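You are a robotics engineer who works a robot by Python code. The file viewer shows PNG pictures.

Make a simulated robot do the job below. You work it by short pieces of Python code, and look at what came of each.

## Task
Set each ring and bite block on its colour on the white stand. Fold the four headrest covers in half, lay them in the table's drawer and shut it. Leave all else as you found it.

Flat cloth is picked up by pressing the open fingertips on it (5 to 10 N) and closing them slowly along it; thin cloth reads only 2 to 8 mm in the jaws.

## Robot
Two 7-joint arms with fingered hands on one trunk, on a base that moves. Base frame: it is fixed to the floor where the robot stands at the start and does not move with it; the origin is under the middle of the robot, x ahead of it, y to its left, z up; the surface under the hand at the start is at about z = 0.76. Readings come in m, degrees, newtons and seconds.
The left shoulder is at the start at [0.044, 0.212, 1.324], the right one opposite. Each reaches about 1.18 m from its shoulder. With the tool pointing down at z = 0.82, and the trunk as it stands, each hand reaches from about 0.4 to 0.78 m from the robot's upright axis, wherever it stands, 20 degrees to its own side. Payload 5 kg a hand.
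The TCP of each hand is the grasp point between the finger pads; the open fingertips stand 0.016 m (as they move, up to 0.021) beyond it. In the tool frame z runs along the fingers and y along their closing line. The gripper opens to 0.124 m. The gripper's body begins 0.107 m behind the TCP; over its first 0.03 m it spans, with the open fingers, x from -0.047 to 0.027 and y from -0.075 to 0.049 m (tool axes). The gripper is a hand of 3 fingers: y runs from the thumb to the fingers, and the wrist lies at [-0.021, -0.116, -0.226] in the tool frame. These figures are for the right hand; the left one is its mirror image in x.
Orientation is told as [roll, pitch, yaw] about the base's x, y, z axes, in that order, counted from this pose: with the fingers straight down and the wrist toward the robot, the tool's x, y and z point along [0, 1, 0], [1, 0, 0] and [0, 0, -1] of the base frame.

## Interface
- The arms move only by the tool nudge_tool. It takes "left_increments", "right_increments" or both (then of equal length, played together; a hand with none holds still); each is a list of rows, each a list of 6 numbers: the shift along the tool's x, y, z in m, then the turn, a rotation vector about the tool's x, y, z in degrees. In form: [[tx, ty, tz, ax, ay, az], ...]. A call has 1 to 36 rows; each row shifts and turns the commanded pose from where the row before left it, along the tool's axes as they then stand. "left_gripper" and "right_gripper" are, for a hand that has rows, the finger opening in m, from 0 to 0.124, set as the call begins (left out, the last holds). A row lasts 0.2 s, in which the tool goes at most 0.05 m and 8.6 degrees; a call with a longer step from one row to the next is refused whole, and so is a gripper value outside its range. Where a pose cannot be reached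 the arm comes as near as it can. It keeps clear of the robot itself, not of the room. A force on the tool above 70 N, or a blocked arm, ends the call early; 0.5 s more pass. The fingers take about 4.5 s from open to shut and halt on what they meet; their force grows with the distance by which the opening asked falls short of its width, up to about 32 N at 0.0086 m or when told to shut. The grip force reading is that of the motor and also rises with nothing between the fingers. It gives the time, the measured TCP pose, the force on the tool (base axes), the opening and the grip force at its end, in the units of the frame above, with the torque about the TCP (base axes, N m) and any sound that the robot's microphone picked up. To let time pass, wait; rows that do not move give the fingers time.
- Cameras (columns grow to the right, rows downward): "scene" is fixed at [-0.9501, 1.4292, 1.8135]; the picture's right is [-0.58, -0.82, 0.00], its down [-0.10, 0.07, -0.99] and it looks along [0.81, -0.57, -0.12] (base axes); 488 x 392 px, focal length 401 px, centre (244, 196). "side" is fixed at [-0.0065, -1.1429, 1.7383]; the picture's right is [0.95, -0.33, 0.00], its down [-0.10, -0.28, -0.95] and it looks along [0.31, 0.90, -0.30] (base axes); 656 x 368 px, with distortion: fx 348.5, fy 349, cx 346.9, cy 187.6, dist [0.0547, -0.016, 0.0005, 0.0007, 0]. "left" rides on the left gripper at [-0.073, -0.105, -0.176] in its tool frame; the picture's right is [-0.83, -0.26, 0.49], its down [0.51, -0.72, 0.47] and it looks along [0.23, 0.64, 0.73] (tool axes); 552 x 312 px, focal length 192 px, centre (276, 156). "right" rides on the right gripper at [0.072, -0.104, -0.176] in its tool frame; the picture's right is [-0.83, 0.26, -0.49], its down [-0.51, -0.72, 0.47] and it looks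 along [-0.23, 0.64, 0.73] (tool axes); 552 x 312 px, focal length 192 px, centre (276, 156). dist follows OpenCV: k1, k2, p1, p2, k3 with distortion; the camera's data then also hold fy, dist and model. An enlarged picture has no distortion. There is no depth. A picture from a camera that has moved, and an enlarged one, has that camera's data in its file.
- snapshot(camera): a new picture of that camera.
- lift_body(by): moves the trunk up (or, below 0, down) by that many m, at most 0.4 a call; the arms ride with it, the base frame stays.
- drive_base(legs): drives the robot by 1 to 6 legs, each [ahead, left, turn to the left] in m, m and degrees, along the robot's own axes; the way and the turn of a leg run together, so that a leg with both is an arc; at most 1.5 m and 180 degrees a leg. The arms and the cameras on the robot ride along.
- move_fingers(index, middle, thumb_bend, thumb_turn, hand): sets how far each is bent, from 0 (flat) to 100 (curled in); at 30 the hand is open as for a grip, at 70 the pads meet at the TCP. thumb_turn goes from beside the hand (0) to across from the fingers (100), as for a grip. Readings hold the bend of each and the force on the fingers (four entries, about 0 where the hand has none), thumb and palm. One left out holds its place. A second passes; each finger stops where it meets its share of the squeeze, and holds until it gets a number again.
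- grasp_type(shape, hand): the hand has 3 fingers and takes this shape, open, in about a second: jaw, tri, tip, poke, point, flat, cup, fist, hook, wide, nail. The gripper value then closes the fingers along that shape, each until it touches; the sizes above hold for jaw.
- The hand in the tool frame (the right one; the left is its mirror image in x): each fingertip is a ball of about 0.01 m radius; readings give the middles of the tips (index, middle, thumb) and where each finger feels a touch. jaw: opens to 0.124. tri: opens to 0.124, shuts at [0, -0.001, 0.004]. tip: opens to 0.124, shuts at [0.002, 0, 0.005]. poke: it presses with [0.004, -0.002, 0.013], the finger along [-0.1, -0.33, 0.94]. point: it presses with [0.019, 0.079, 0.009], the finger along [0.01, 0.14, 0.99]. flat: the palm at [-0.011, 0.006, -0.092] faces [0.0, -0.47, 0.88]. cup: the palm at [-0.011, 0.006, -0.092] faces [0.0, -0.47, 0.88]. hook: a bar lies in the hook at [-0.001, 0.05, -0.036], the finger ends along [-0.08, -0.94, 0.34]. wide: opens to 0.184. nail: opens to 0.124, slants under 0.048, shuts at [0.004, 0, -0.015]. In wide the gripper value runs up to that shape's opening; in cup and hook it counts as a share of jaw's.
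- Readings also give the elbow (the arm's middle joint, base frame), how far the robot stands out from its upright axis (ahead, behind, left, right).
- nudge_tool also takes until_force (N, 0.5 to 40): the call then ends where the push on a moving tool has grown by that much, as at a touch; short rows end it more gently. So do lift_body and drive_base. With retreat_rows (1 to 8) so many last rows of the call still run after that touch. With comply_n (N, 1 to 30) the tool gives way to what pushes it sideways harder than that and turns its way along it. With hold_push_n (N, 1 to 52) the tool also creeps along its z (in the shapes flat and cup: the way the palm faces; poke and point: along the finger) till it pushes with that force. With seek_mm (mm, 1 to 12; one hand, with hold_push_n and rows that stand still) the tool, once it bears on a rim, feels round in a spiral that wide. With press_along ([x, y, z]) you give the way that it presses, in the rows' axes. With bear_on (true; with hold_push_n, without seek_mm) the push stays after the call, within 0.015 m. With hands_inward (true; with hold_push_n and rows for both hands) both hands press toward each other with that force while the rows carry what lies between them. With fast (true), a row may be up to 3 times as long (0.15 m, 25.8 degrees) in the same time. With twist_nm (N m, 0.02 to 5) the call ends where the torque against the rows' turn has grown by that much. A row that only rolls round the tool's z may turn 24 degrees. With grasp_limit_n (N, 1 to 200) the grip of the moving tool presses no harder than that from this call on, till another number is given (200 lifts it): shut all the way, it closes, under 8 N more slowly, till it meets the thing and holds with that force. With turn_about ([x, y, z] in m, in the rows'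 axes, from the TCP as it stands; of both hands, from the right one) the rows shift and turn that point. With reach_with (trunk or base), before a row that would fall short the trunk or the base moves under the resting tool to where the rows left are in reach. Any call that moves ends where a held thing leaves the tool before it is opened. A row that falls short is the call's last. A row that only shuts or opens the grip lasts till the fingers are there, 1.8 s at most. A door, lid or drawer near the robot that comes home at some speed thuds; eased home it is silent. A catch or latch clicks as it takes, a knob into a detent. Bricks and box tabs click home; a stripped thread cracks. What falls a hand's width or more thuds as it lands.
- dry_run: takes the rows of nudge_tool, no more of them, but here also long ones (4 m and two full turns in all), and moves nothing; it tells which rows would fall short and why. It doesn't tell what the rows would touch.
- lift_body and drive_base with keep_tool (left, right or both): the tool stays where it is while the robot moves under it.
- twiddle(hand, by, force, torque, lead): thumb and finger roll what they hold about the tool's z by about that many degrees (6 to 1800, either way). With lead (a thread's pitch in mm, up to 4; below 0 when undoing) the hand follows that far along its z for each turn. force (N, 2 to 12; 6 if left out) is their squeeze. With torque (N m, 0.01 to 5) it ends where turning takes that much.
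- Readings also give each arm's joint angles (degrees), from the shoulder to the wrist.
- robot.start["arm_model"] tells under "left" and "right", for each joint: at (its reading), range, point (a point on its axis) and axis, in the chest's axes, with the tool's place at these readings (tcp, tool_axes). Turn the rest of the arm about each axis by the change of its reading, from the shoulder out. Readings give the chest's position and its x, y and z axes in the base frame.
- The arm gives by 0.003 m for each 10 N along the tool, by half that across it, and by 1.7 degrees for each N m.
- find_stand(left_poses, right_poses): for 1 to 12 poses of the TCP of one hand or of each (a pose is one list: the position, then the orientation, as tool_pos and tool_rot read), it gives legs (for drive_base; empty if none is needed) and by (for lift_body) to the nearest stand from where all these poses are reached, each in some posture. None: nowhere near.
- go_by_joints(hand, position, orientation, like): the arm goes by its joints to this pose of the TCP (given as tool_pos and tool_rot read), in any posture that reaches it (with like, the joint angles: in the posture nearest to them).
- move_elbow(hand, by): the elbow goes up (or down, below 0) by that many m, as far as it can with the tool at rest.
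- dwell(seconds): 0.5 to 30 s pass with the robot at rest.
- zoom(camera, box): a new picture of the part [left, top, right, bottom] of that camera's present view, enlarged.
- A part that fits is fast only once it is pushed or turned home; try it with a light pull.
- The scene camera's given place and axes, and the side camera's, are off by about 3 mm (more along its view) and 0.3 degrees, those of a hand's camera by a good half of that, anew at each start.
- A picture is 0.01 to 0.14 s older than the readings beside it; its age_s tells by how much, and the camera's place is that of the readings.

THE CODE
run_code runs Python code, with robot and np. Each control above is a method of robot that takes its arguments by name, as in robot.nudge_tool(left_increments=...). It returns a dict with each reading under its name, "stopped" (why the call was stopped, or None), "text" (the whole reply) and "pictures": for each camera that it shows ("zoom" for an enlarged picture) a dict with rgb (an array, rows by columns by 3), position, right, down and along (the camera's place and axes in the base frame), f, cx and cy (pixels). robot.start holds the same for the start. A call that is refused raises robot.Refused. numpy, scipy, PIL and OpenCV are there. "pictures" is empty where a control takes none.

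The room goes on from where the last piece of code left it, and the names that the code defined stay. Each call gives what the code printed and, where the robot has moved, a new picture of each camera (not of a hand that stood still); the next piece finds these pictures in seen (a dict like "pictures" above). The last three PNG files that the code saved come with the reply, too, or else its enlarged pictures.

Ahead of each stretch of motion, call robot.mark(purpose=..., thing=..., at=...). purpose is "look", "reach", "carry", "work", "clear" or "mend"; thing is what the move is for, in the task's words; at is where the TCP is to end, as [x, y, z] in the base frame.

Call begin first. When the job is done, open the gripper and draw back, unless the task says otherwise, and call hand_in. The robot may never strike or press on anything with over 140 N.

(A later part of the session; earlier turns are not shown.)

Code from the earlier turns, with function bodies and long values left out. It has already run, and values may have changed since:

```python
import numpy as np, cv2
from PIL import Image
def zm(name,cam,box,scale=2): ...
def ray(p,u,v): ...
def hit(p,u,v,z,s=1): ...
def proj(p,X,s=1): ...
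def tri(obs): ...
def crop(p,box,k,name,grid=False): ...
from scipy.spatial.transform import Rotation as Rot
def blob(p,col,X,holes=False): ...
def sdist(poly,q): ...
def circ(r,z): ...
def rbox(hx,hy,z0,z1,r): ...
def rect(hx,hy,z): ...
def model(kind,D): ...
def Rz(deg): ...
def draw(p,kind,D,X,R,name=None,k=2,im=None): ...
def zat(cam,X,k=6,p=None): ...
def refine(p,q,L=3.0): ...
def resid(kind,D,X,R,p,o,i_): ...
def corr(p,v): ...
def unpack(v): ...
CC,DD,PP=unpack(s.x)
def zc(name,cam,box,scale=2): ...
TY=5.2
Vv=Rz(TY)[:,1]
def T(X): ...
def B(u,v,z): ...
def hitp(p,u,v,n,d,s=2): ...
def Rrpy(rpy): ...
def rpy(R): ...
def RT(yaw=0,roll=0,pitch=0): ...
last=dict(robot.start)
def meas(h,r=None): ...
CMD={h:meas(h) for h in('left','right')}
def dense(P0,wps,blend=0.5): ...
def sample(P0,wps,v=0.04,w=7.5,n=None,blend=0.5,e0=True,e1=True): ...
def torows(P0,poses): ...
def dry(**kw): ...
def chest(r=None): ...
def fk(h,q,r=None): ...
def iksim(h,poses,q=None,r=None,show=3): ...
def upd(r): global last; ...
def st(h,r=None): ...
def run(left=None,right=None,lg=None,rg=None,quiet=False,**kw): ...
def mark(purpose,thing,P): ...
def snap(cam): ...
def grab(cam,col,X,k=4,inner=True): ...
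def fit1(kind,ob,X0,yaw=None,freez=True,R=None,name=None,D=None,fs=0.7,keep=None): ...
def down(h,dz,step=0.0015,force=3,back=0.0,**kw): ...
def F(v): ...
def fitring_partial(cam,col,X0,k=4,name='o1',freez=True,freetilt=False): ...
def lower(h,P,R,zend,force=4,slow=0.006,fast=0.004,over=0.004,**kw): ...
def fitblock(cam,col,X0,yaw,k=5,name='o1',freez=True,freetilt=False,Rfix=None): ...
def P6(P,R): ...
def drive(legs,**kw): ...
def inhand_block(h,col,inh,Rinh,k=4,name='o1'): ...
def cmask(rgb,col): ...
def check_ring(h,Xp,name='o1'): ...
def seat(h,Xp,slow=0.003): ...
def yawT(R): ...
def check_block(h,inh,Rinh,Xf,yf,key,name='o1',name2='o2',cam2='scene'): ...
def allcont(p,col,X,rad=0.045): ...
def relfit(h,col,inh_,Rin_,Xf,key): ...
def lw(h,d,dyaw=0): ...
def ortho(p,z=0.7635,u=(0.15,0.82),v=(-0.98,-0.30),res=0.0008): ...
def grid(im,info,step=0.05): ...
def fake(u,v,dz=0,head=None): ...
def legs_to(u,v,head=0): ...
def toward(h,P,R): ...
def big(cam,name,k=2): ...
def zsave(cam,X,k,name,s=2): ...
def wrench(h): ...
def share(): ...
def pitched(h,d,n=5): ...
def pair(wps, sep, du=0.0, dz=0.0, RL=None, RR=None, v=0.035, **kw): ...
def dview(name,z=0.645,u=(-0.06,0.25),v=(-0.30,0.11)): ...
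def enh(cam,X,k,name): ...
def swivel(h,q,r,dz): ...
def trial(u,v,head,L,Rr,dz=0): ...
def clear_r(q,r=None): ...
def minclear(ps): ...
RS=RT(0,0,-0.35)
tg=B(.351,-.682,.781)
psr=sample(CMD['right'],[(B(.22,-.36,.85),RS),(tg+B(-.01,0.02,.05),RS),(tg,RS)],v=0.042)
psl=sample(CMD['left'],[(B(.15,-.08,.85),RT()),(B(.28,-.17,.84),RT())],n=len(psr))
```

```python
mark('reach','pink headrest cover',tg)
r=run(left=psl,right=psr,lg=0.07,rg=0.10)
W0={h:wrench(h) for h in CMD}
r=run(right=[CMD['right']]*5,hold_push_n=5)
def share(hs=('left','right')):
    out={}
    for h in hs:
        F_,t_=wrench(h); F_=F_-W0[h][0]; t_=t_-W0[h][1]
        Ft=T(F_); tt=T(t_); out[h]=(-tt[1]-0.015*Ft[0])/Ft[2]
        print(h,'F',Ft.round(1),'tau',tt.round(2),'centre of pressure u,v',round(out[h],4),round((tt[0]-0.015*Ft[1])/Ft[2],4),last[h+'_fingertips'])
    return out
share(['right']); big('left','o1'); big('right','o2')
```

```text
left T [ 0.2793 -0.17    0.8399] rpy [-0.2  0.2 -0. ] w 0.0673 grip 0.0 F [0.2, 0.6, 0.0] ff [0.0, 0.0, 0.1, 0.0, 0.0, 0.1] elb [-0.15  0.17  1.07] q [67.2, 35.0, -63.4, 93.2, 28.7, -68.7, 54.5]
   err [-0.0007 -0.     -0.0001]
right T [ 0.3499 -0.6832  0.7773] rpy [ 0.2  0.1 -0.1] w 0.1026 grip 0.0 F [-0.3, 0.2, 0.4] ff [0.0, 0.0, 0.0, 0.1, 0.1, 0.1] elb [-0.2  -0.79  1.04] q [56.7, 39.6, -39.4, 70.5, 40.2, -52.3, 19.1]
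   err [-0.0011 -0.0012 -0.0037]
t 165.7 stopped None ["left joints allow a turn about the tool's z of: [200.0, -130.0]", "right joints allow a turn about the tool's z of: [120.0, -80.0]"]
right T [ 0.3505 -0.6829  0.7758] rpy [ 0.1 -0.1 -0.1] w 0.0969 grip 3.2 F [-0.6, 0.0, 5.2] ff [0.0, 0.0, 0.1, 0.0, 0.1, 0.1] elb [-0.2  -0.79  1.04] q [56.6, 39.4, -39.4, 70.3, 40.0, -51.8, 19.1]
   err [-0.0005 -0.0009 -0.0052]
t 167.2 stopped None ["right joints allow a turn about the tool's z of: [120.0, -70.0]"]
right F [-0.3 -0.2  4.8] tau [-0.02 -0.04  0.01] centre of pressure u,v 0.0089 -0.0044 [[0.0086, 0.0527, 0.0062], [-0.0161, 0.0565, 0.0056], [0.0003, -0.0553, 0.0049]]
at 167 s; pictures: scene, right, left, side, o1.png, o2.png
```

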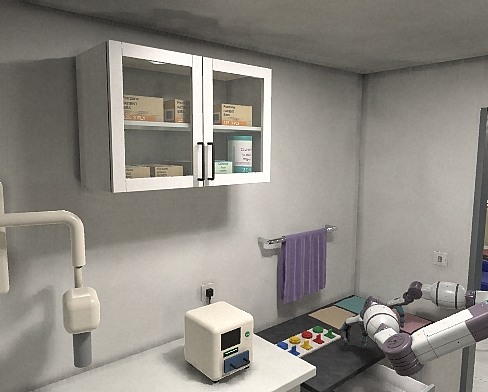

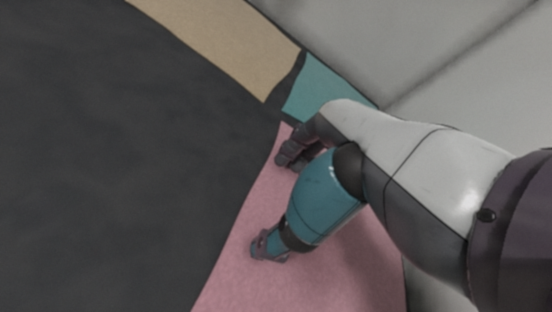

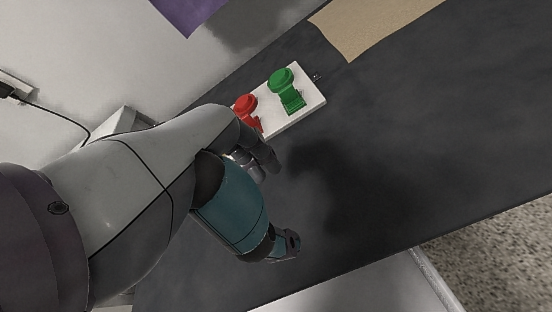

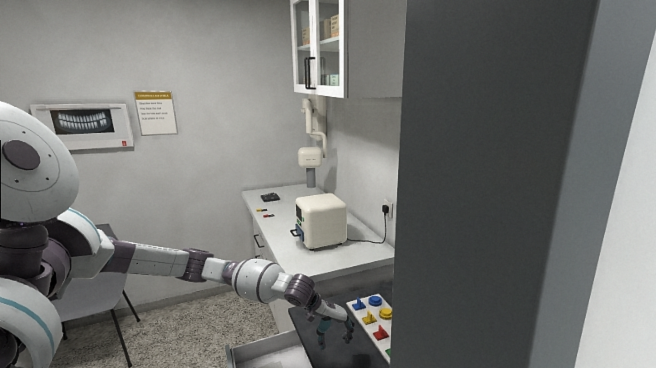

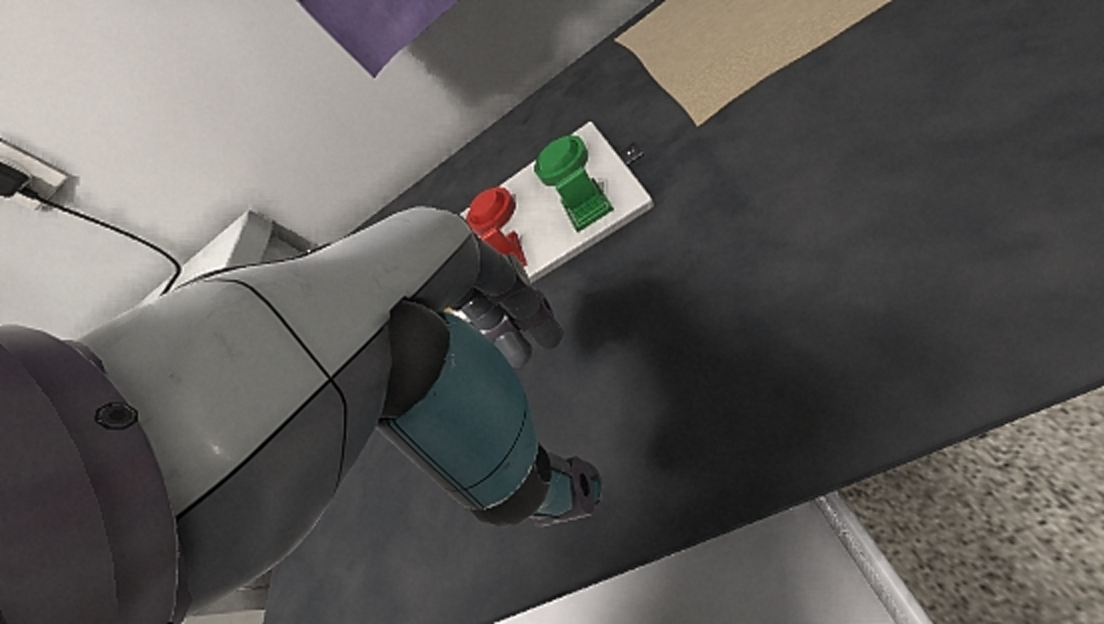

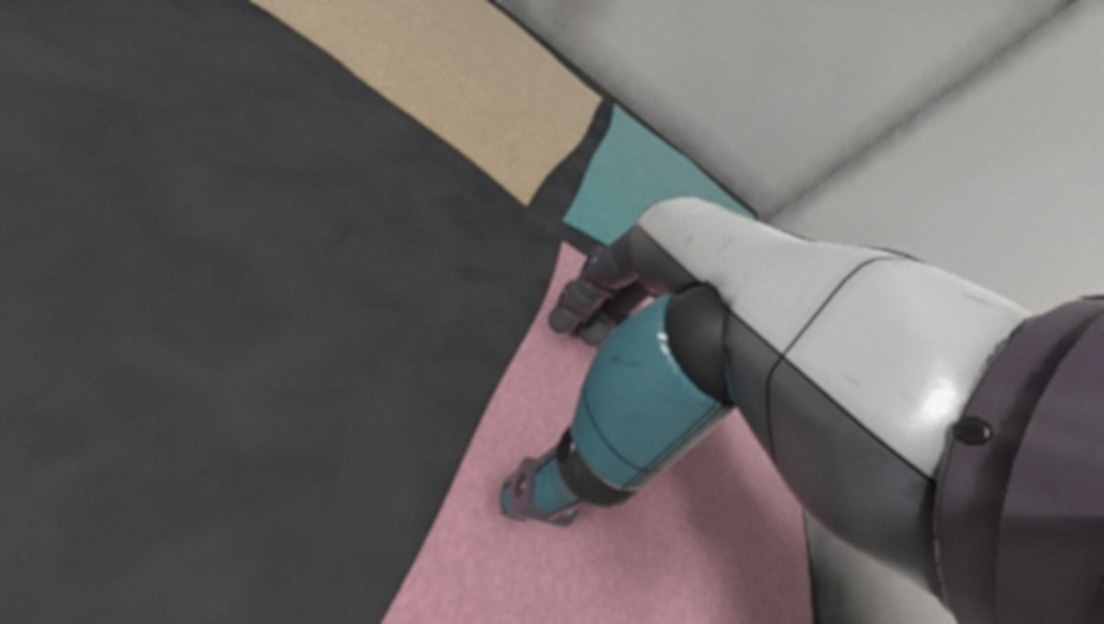

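```python
p,R=CMD['right']
mark('carry','pink headrest cover',p+B(-.004,.23,0))
ps=sample(CMD['right'],[(p+B(-.004,.02,0),R),(p+B(-.004,.23,0),R)],v=0.014)
r=run(right=ps,hold_push_n=4.5)
share(['right'])
def tview(name,u=(0.18,0.52),v=(-0.72,-0.35),cams=('left','right'),res=0.0006):
    ims=[]
    for h in cams:
        if h=='scene': p=corr(zat('scene',B(np.mean(u),np.mean(v),.76),4.5),CC['scene']); z=.7635
        else: p=snap(h); z=0.7635-(0.0025 if h=='left' else 0.0012)
        im,info=ortho(p,z=z,u=u,v=v,res=res); ims.append(grid(im,info))
    Image.fromarray(np.hstack(ims)).save(name+'.png')
tview('o1'); zc('o2','scene',[335,290,425,362],2)
```

```text
right T [ 0.3474 -0.4538  0.7752] rpy [-0.2 -0.3 -0.2] w 0.0901 grip 0.6 F [0.4, -3.7, 5.4] ff [0.1, 0.0, 0.0, 0.1, 0.1, 0.0] elb [-0.16 -0.68  0.99] q [56.7, 24.6, -42.7, 76.7, 21.0, -62.7, 35.4]
   err [ 0.001  -0.0009 -0.0006]
t 171.4 stopped None ["right joints allow a turn about the tool's z of: [110.0, -100.0]"]
right F [ 0.3 -3.9  5. ] tau [-0.11 -0.01 -0.02] centre of pressure u,v 0.001 -0.0104 [[0.0084, 0.0536, 0.005], [-0.0154, 0.0544, 0.004], [-0.0018, -0.0562, 0.004]]
at 171 s; pictures: scene, right, side, o1.png, o2.png
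```

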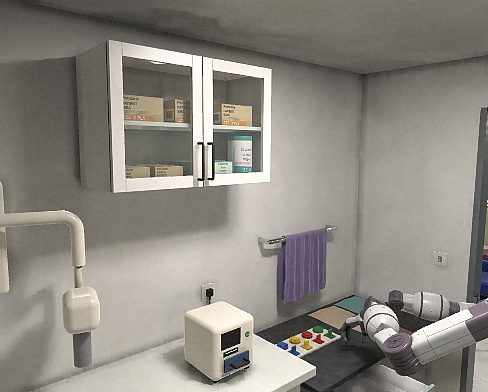

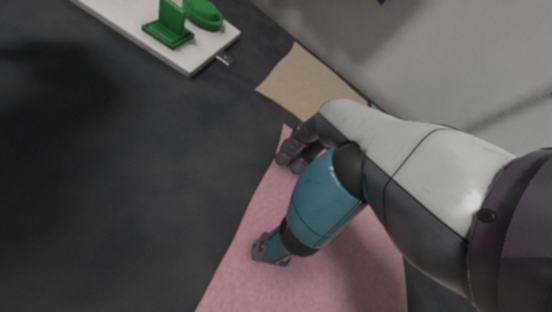

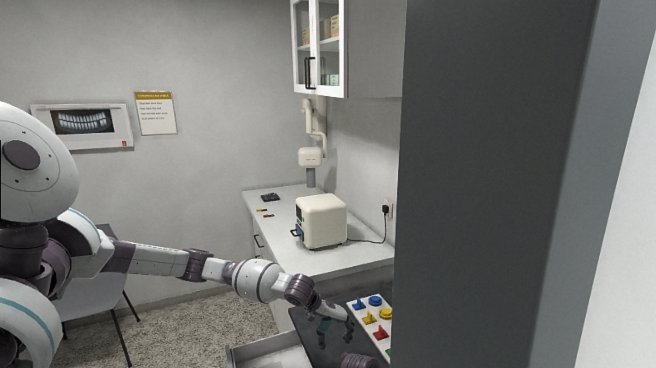

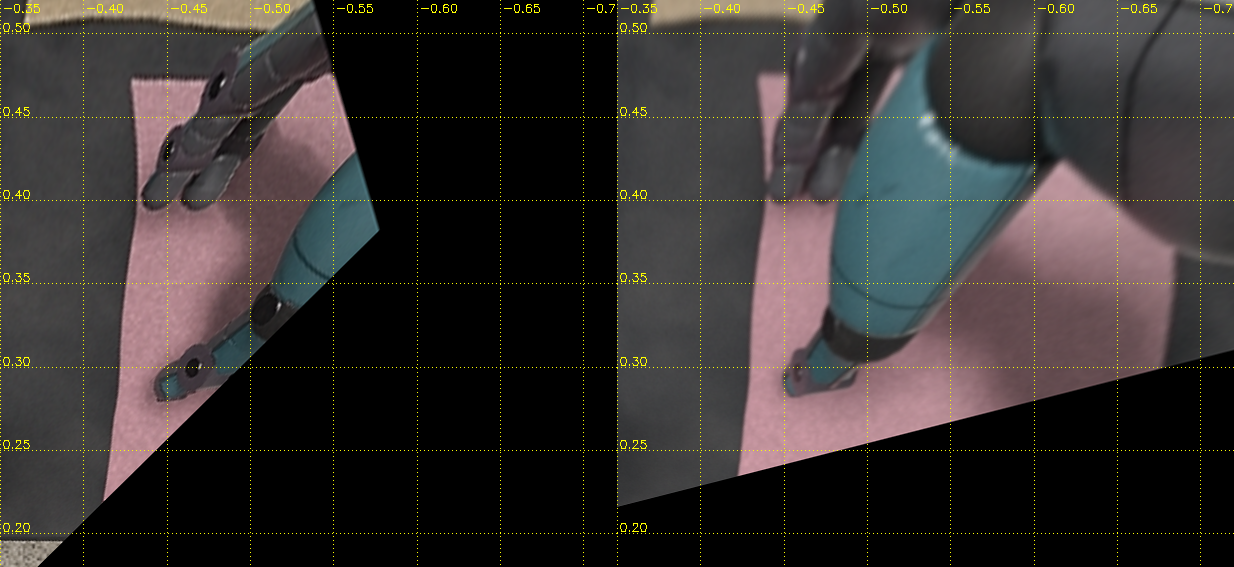

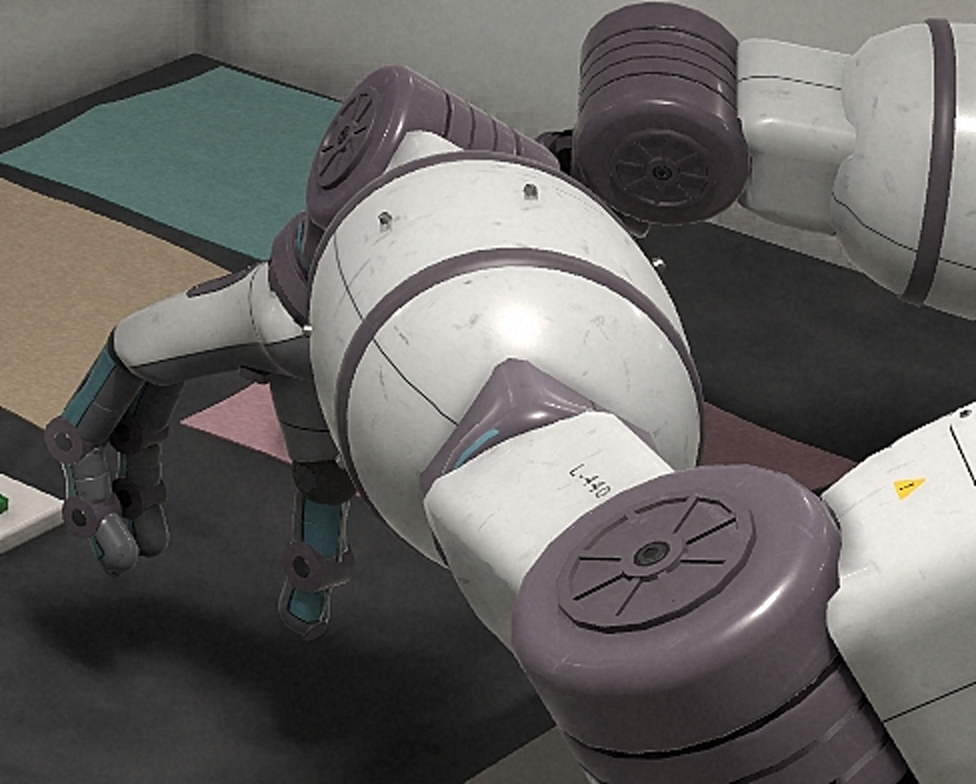

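```python
p,R=CMD['right']
RLp=RT(-3.5,0,0.0); RRp=RT(-3.0,0,0.3)
psr=sample(CMD['right'],[(p+B(0,-.005,.045),R),(B(.346,-.64,.82),RRp),(B(.346,-.655,.80),RRp)],v=0.035)
psl=sample(CMD['left'],[(B(.345,-.43,.83),RLp),(B(.352,-.457,.80),RLp)],n=len(psr))
psl=[CMD['left']]*2+psl; psr=psr+[psr[-1]]*2
minclear(psr); print(len(psr),dry(left=psl,right=psr)['text'].split('\n')[0])
mark('reach','pink headrest cover',B(.352,-.457,.778))
r=run(left=psl,right=psr,lg=0.066,rg=0.066)
tview('o1',v=(-0.73,-0.38))
```

```text
wall clearance 0.156 elbow [-0.2  -0.78  1.03]
11 every row is in reach
left T [ 0.2819 -0.178   0.8402] rpy [ 0.1 -0.1 -0. ] w 0.0665 grip 0.1 F [-0.2, 0.1, -0.2] ff [0.1, 0.1, 0.0, 0.0, 0.0, 0.0] elb [-0.14  0.16  1.07] q [67.4, 34.0, -63.6, 92.8, 27.9, -69.0, 54.7]
   err [-0.0701  0.279   0.0402]
right T [ 0.3468 -0.4785  0.8147] rpy [ 0.  -0.3 -0.6] w 0.0646 grip 0.1 F [-0.3, 0.9, 0.0] ff [0.0, 0.0, 0.1, 0.0, 0.0, 0.1] elb [-0.16 -0.7   1.01] q [57.3, 27.3, -40.7, 80.6, 23.5, -66.0, 34.2]
   err [0.0008 0.1765 0.0147]
t 172.6 stopped stopped in row 3 (right hand): the held thing left the tool; the commanded pose is now the measured one ["left joints allow a turn about the tool's z of: [200.0, -130.0]", "right joints allow a turn about the tool's z of: [130.0, -110.0]", 'stopped in row 3 (right hand): the held thing left the tool; the commanded pose is now the measured one']
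at 173 s; pictures: scene, right, left, side, o1.png
```

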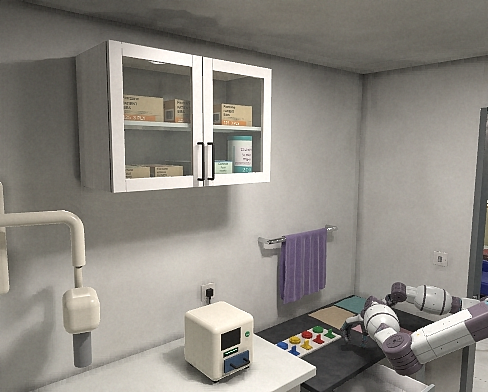

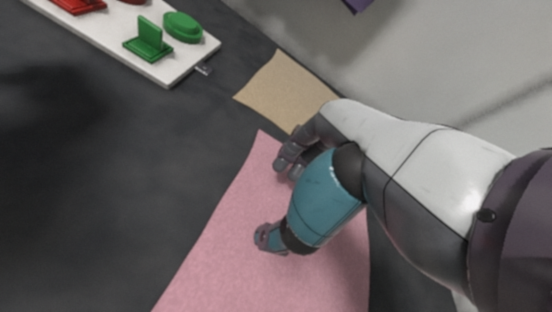

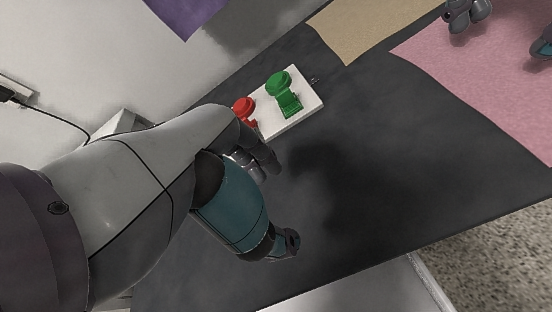

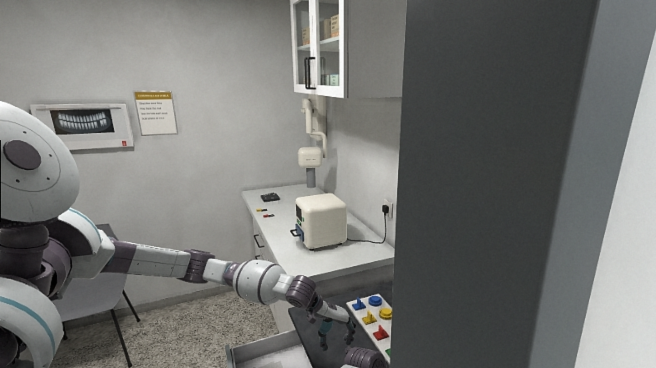

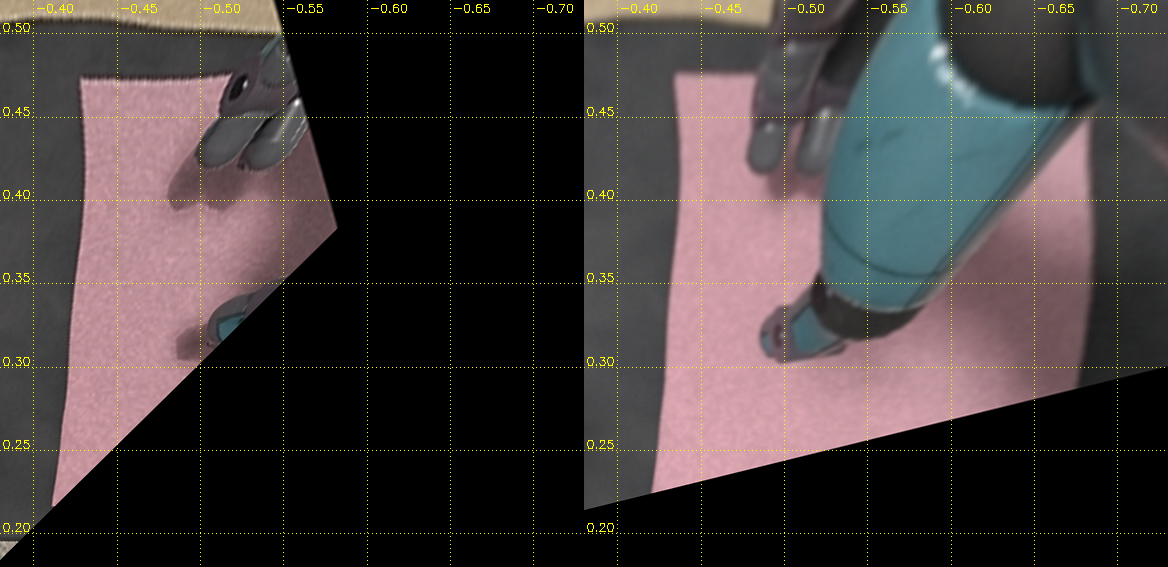

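```python
psl=sample(CMD['left'],[(B(.345,-.43,.83),RLp),(B(.352,-.457,.80),RLp)],v=0.038)
psr=sample(CMD['right'],[(B(.346,-.64,.815),RRp),(B(.346,-.655,.80),RRp)],n=len(psl)-2); psr=psr+[psr[-1]]*2
print(len(psr),dry(left=psl,right=psr)['text'].split('\n')[0])
mark('reach','pink headrest cover',B(.352,-.457,.778))
r=run(left=psl,right=psr)
tview('o1',v=(-0.73,-0.38))
```

```text
10 every row is in reach
left T [ 0.3521 -0.4577  0.8001] rpy [ 0.3  0.  -3.5] w 0.0665 grip 0.2 F [0.2, 0.3, -0.1] ff [0.0, 0.0, 0.0, 0.0, 0.0, 0.0] elb [-0.06 -0.11  1.07] q [74.2, 0.9, -69.1, 57.9, 21.5, -63.8, 55.3]
   err [ 0.0001 -0.0007  0.0001]
right T [ 0.3464 -0.656   0.7995] rpy [-0.2  0.4 -2.8] w 0.0646 grip 0.0 F [0.1, 0.5, -0.1] ff [0.0, 0.0, 0.1, 0.1, 0.1, 0.1] elb [-0.2  -0.78  1.03] q [55.1, 37.3, -35.3, 75.3, 33.9, -58.6, 23.9]
   err [ 0.0004 -0.001  -0.0005]
t 175.1 stopped None ["left joints allow a turn about the tool's z of: [80.0, -60.0]", "right joints allow a turn about the tool's z of: [50.0, -90.0]"]
at 175 s; pictures: scene, right, left, side, o1.png
```

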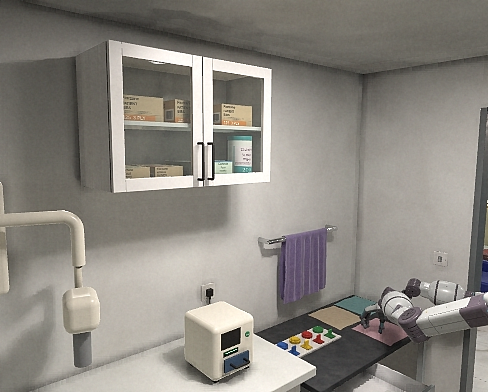

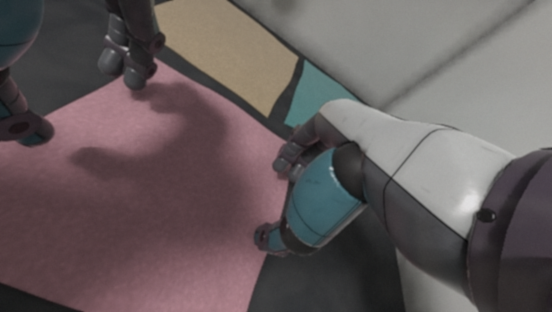

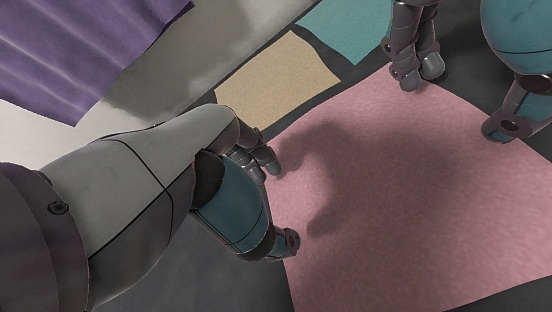

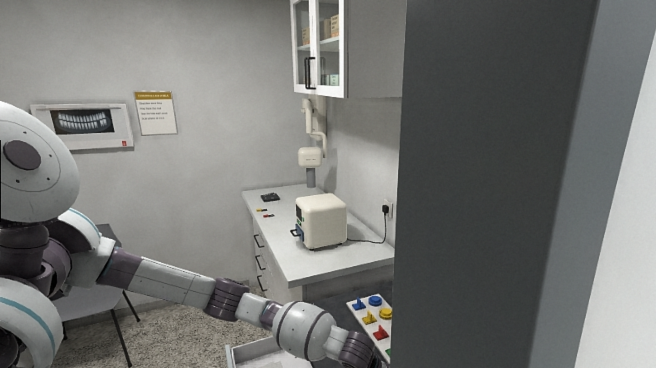

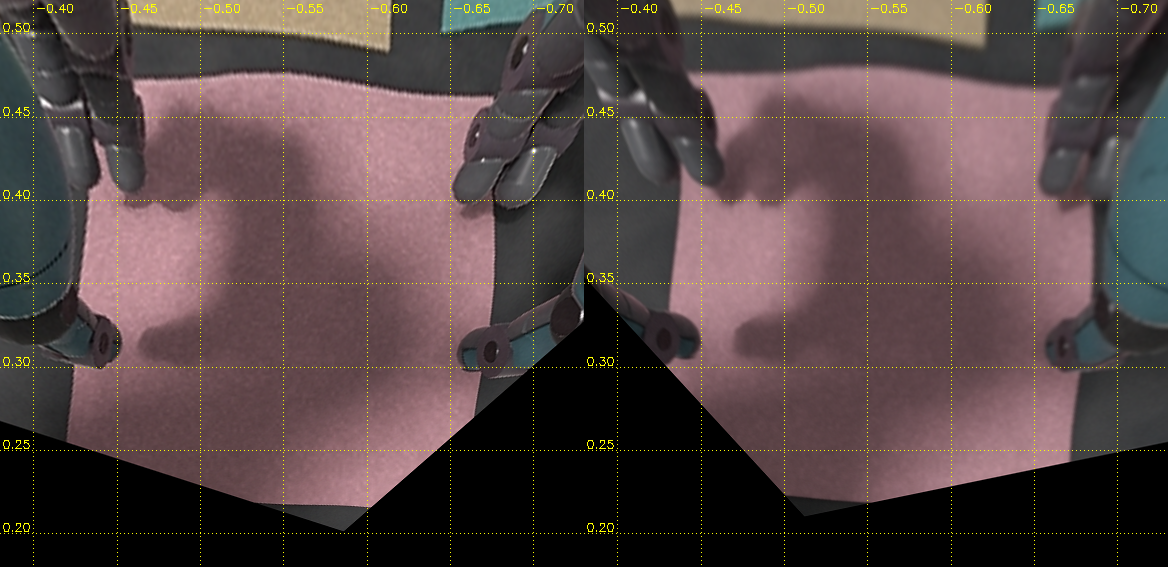

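```python
def press(PL,PR,force=5.5):
    global W0
    r=run(left=sample(CMD['left'],[toward('left',PL,RLp)],n=5),right=sample(CMD['right'],[toward('right',PR,RRp)],n=5),quiet=True)
    W0={h:wrench(h) for h in CMD}; print({h:W0[h][0] for h in W0})
    r=run(left=[CMD['left']]*4,right=[CMD['right']]*4,hold_push_n=force)
    return share()
mark('work','pink headrest cover',B(.351,-.457,.776))
sh=press(B(.351,-.457,.7775),B(.344,-.655,.778))
```

```text
t 176.5 stopped None ["left joints allow a turn about the tool's z of: [80.0, -50.0]", "right joints allow a turn about the tool's z of: [50.0, -90.0]"]
{'left': array([ 0.3, -0.4,  0. ]), 'right': array([-0.4, -0.1, -0.3])}
left T [ 0.3513 -0.4574  0.7738] rpy [ 0.2 -0.2 -3.5] w 0.0665 grip 0.1 F [0.3, 0.5, 7.0] ff [0.0, 0.1, 0.0, 0.1, 0.0, 0.1] elb [-0.07 -0.11  1.06] q [72.8, -0.1, -69.2, 54.9, 20.1, -60.9, 55.5]
   err [ 0.0004 -0.0011 -0.0036]
right T [ 0.3437 -0.6547  0.7755] rpy [-0.3  0.  -2.9] w 0.0657 grip 0.0 F [0.3, 0.1, 4.3] ff [1.0, 0.1, 0.0, 0.0, 0.0, 0.0] elb [-0.2  -0.77  1.02] q [53.9, 36.4, -35.5, 73.6, 32.8, -56.1, 23.9]
   err [ 0.     -0.0007 -0.003 ]
t 177.4 stopped None ["left joints allow a turn about the tool's z of: [70.0, -50.0]", "right joints allow a turn about the tool's z of: [50.0, -90.0]"]
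left F [0.1 0.9 7. ] tau [-0.01 -0.01 -0.03] centre of pressure u,v 0.0011 -0.0035 [[-0.0077, 0.0414, 0.0046], [0.0148, 0.0434, 0.0056], [-0.0004, -0.0439, 0.0037]]
right F [0.7 0.1 4.6] tau [-0.1  -0.04 -0.04] centre of pressure u,v 0.0065 -0.0231 [[0.0082, 0.0428, 0.0049], [-0.0149, 0.0417, 0.0052], [-0.0003, -0.0439, 0.0041]]
at 177 s; pictures: scene, right, left, side
```

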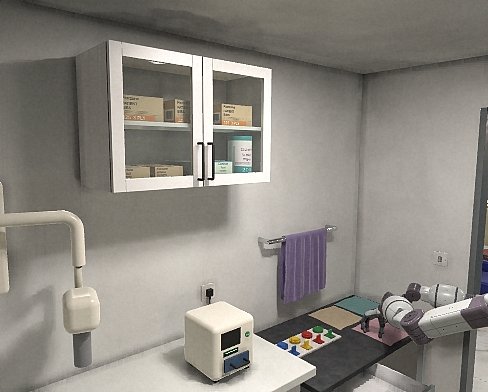

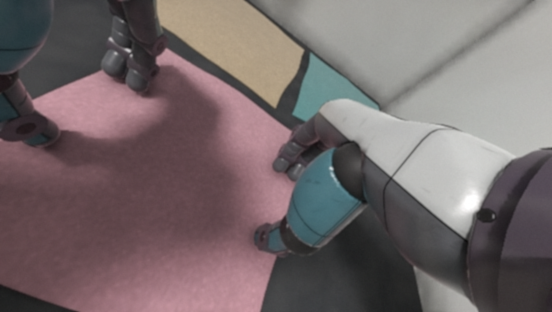

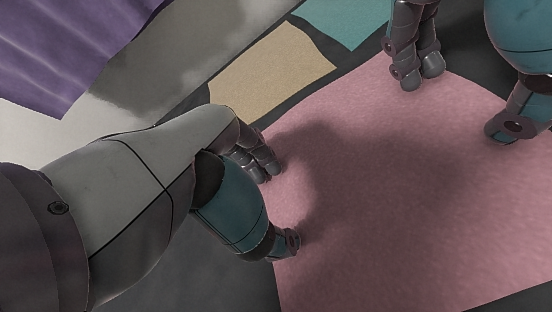

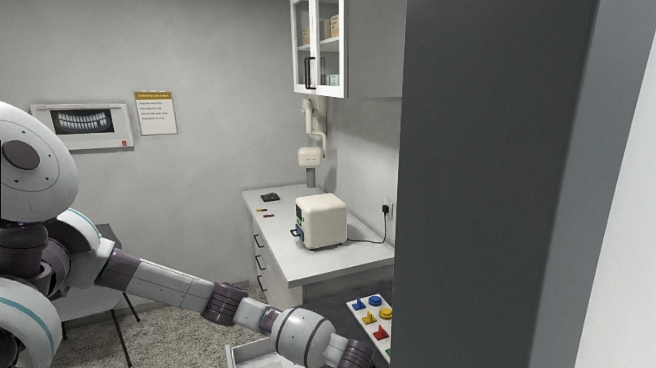

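```python
def ramp(h,d,n):
    p,R=CMD[h]; return [(p,Rot.from_rotvec(np.radians(d*min(1,(k+1)/8))*Vv).as_matrix()@R) for k in range(n)]
r=run(left=ramp('left',0.3,16),right=ramp('right',0.4,16),hold_push_n=5.5,lg=0.0,rg=0.0,grasp_limit_n=200)
share()
zsave('left',B(.345,-.655,.775),3,'o1'); zsave('right',B(.35,-.457,.775),2.5,'o2'); tview('o3',v=(-0.73,-0.38))
```

```text
left T [ 0.35   -0.4579  0.7737] rpy [ 0.1 -0.1 -3.5] w 0.0053 grip 32.2 F [-1.9, -2.1, 5.3] ff [0.1, 0.0, 0.1, 0.0, 0.1, 0.1] elb [-0.07 -0.11  1.06] q [72.8, -0.1, -69.1, 55.1, 20.1, -61.0, 55.5]
   err [-0.0012 -0.0005 -0.0001]
right T [ 0.3437 -0.6536  0.7775] rpy [ 0.1  0.4 -2.8] w 0.0068 grip 32.3 F [-0.7, 1.7, 5.5] ff [0.0, 0.0, 0.0, 0.0, 0.0, 0.0] elb [-0.2  -0.77  1.02] q [54.2, 36.4, -35.4, 73.4, 33.5, -56.5, 23.5]
   err [0.     0.0011 0.002 ]
t 184.6 stopped None ["left joints allow a turn about the tool's z of: [70.0, -50.0]", "right joints allow a turn about the tool's z of: [50.0, -80.0]"]
left F [-2.3 -1.5  5.3] tau [-0.03  0.02  0.02] centre of pressure u,v 0.0024 -0.0011 [[-0.0097, 0.0038, 0.0049], [0.0156, 0.0228, 0.0017], [0.0068, -0.0048, 0.0018]]
right F [-0.1  1.8  5.8] tau [-0.07  0.02 -0.05] centre of pressure u,v -0.0025 -0.0166 [[0.0084, 0.0171, 0.0038], [-0.0147, 0.0179, 0.0019], [0.0007, 0.0008, 0.0005]]
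at 185 s; pictures: scene, right, left, side, o1.png, o2.png, o3.png
```

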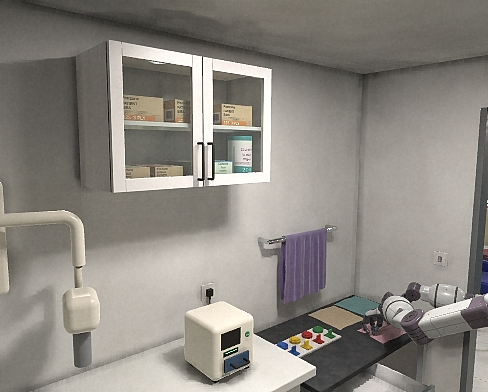

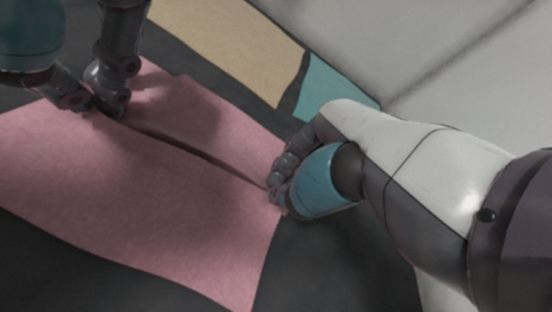

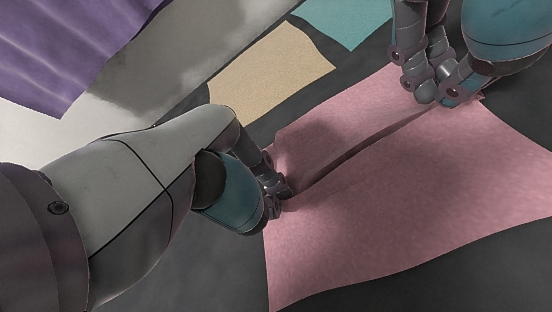

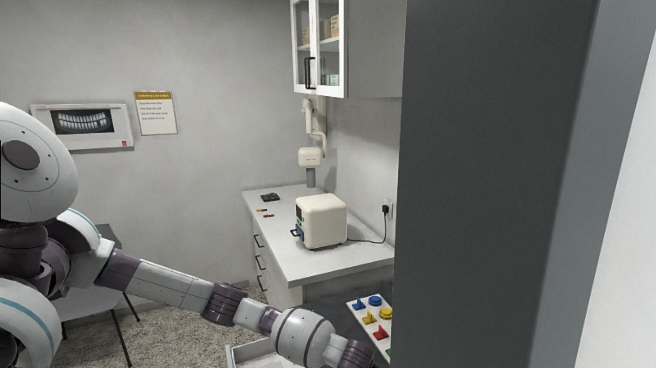

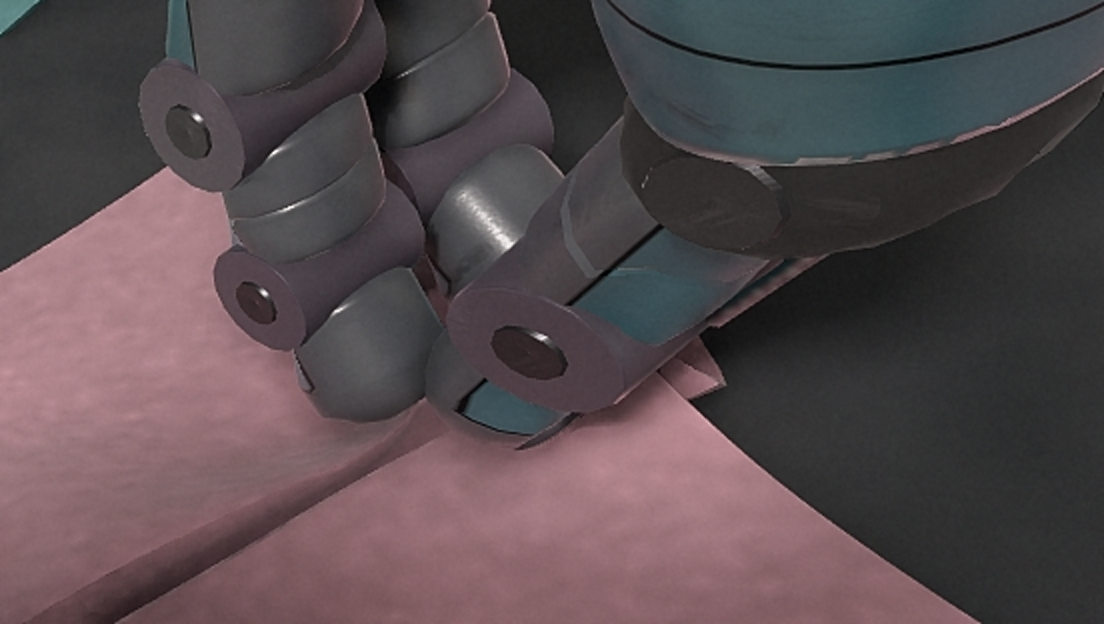

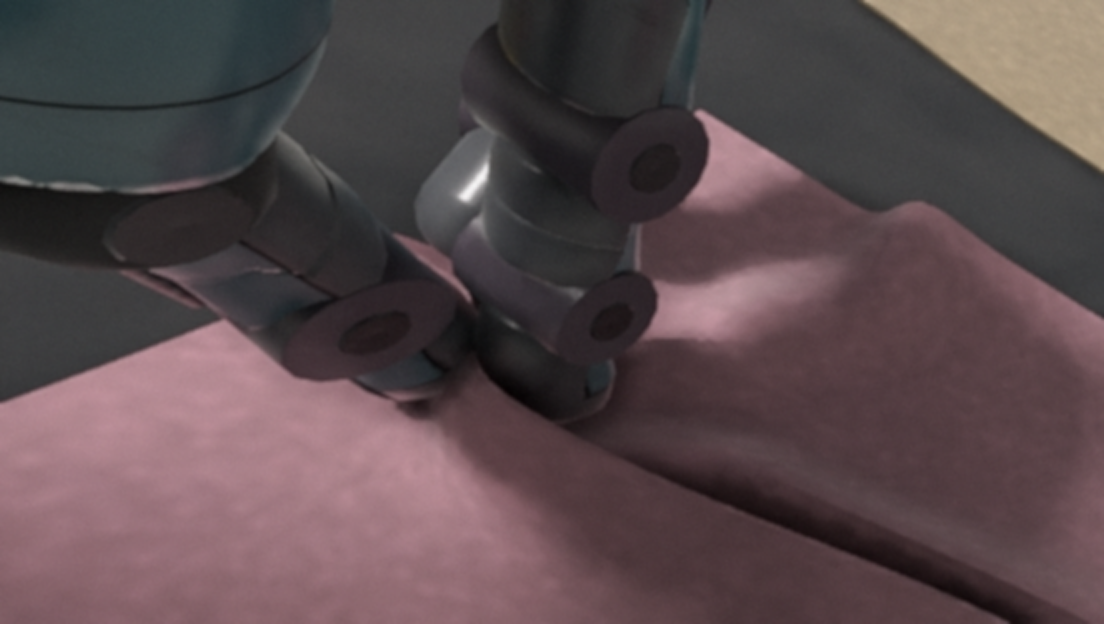

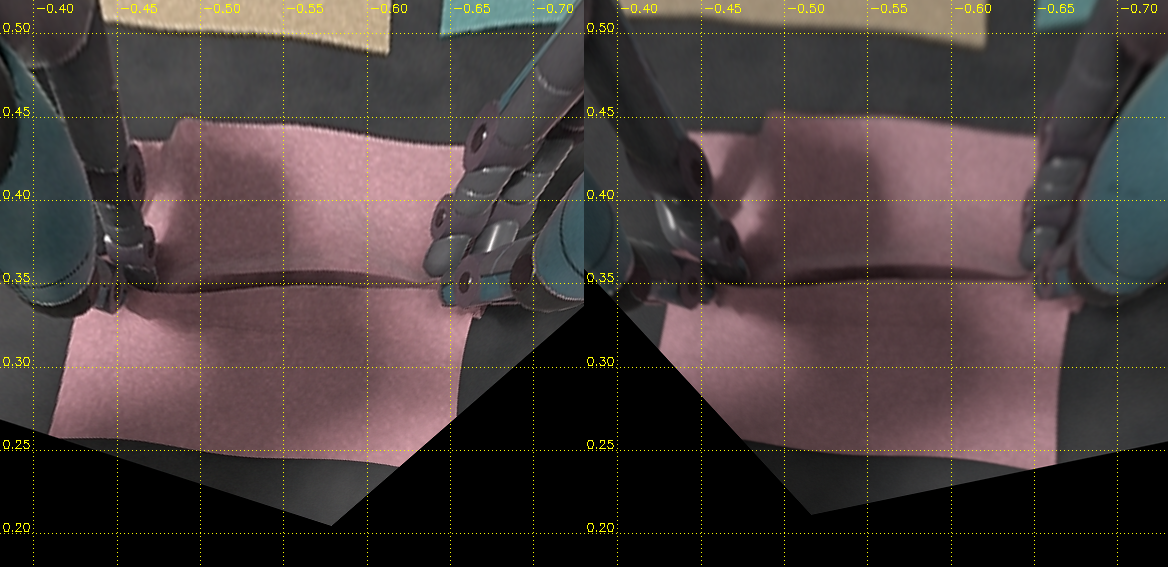

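```python
pl,Rl=CMD['left']; pr,Rr_=CMD['right']
mark('work','pink headrest cover',pl+[0,0,.16])
zs=np.cumsum([.003,.005,.007,.009,.012,.015,.018,.02,.02,.02,.017,.012,.006])
r=run(left=[(pl+B(-.01*z/zs[-1],0,z),Rl) for z in zs],right=[(pr+B(-.01*z/zs[-1],-.003*z/zs[-1],z-.005*z/zs[-1]),Rr_) for z in zs])
print(last['left_fingertips'],last['right_fingertips'])
pl_=big('left','o1'); pr_=big('right','o2'); ps_=corr(zsave('scene',B(.34,-.52,.86),5,'o3'),CC['scene'])
```

```text
left T [ 0.3494 -0.4572  0.8049] rpy [ 0.2 -0.1 -3.5] w 0.0004 grip 0.2 F [0.0, 0.0, -0.1] ff [0.1, 0.0, 0.0, 0.0, 0.0, 0.1] elb [-0.06 -0.1   1.07] q [73.6, 1.2, -67.9, 59.2, 20.6, -64.7, 55.1]
   err [ 0.0094  0.0007 -0.1328]
right T [ 0.3415 -0.6552  0.8072] rpy [ 0.   0.6 -2.9] w 0.0023 grip 0.0 F [-0.4, 0.0, -0.1] ff [0.1, 0.1, 0.0, 0.0, 0.0, 0.0] elb [-0.2  -0.78  1.03] q [54.7, 37.7, -34.6, 76.7, 34.1, -59.8, 24.1]
   err [ 0.0078  0.0014 -0.1293]
t 185.9 stopped stopped in row 5 (left hand): the held thing left the tool; the commanded pose is now the measured one ["left joints allow a turn about the tool's z of: [80.0, -50.0]", "right joints allow a turn about the tool's z of: [50.0, -90.0]", 'stopped in row 5 (left hand): the held thing left the tool; the commanded pose is now the measured one']
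[[-0.008, -0.0031, 0.003], [0.0159, 0.0243, 0.0029], [0.0073, 0.0032, -0.0001]] [[0.0093, 0.0152, 0.005], [-0.0153, 0.0176, 0.0034], [-0.0023, 0.0016, 0.0014]]
at 186 s; pictures: scene, right, left, side, o1.png, o2.png, o3.png
```

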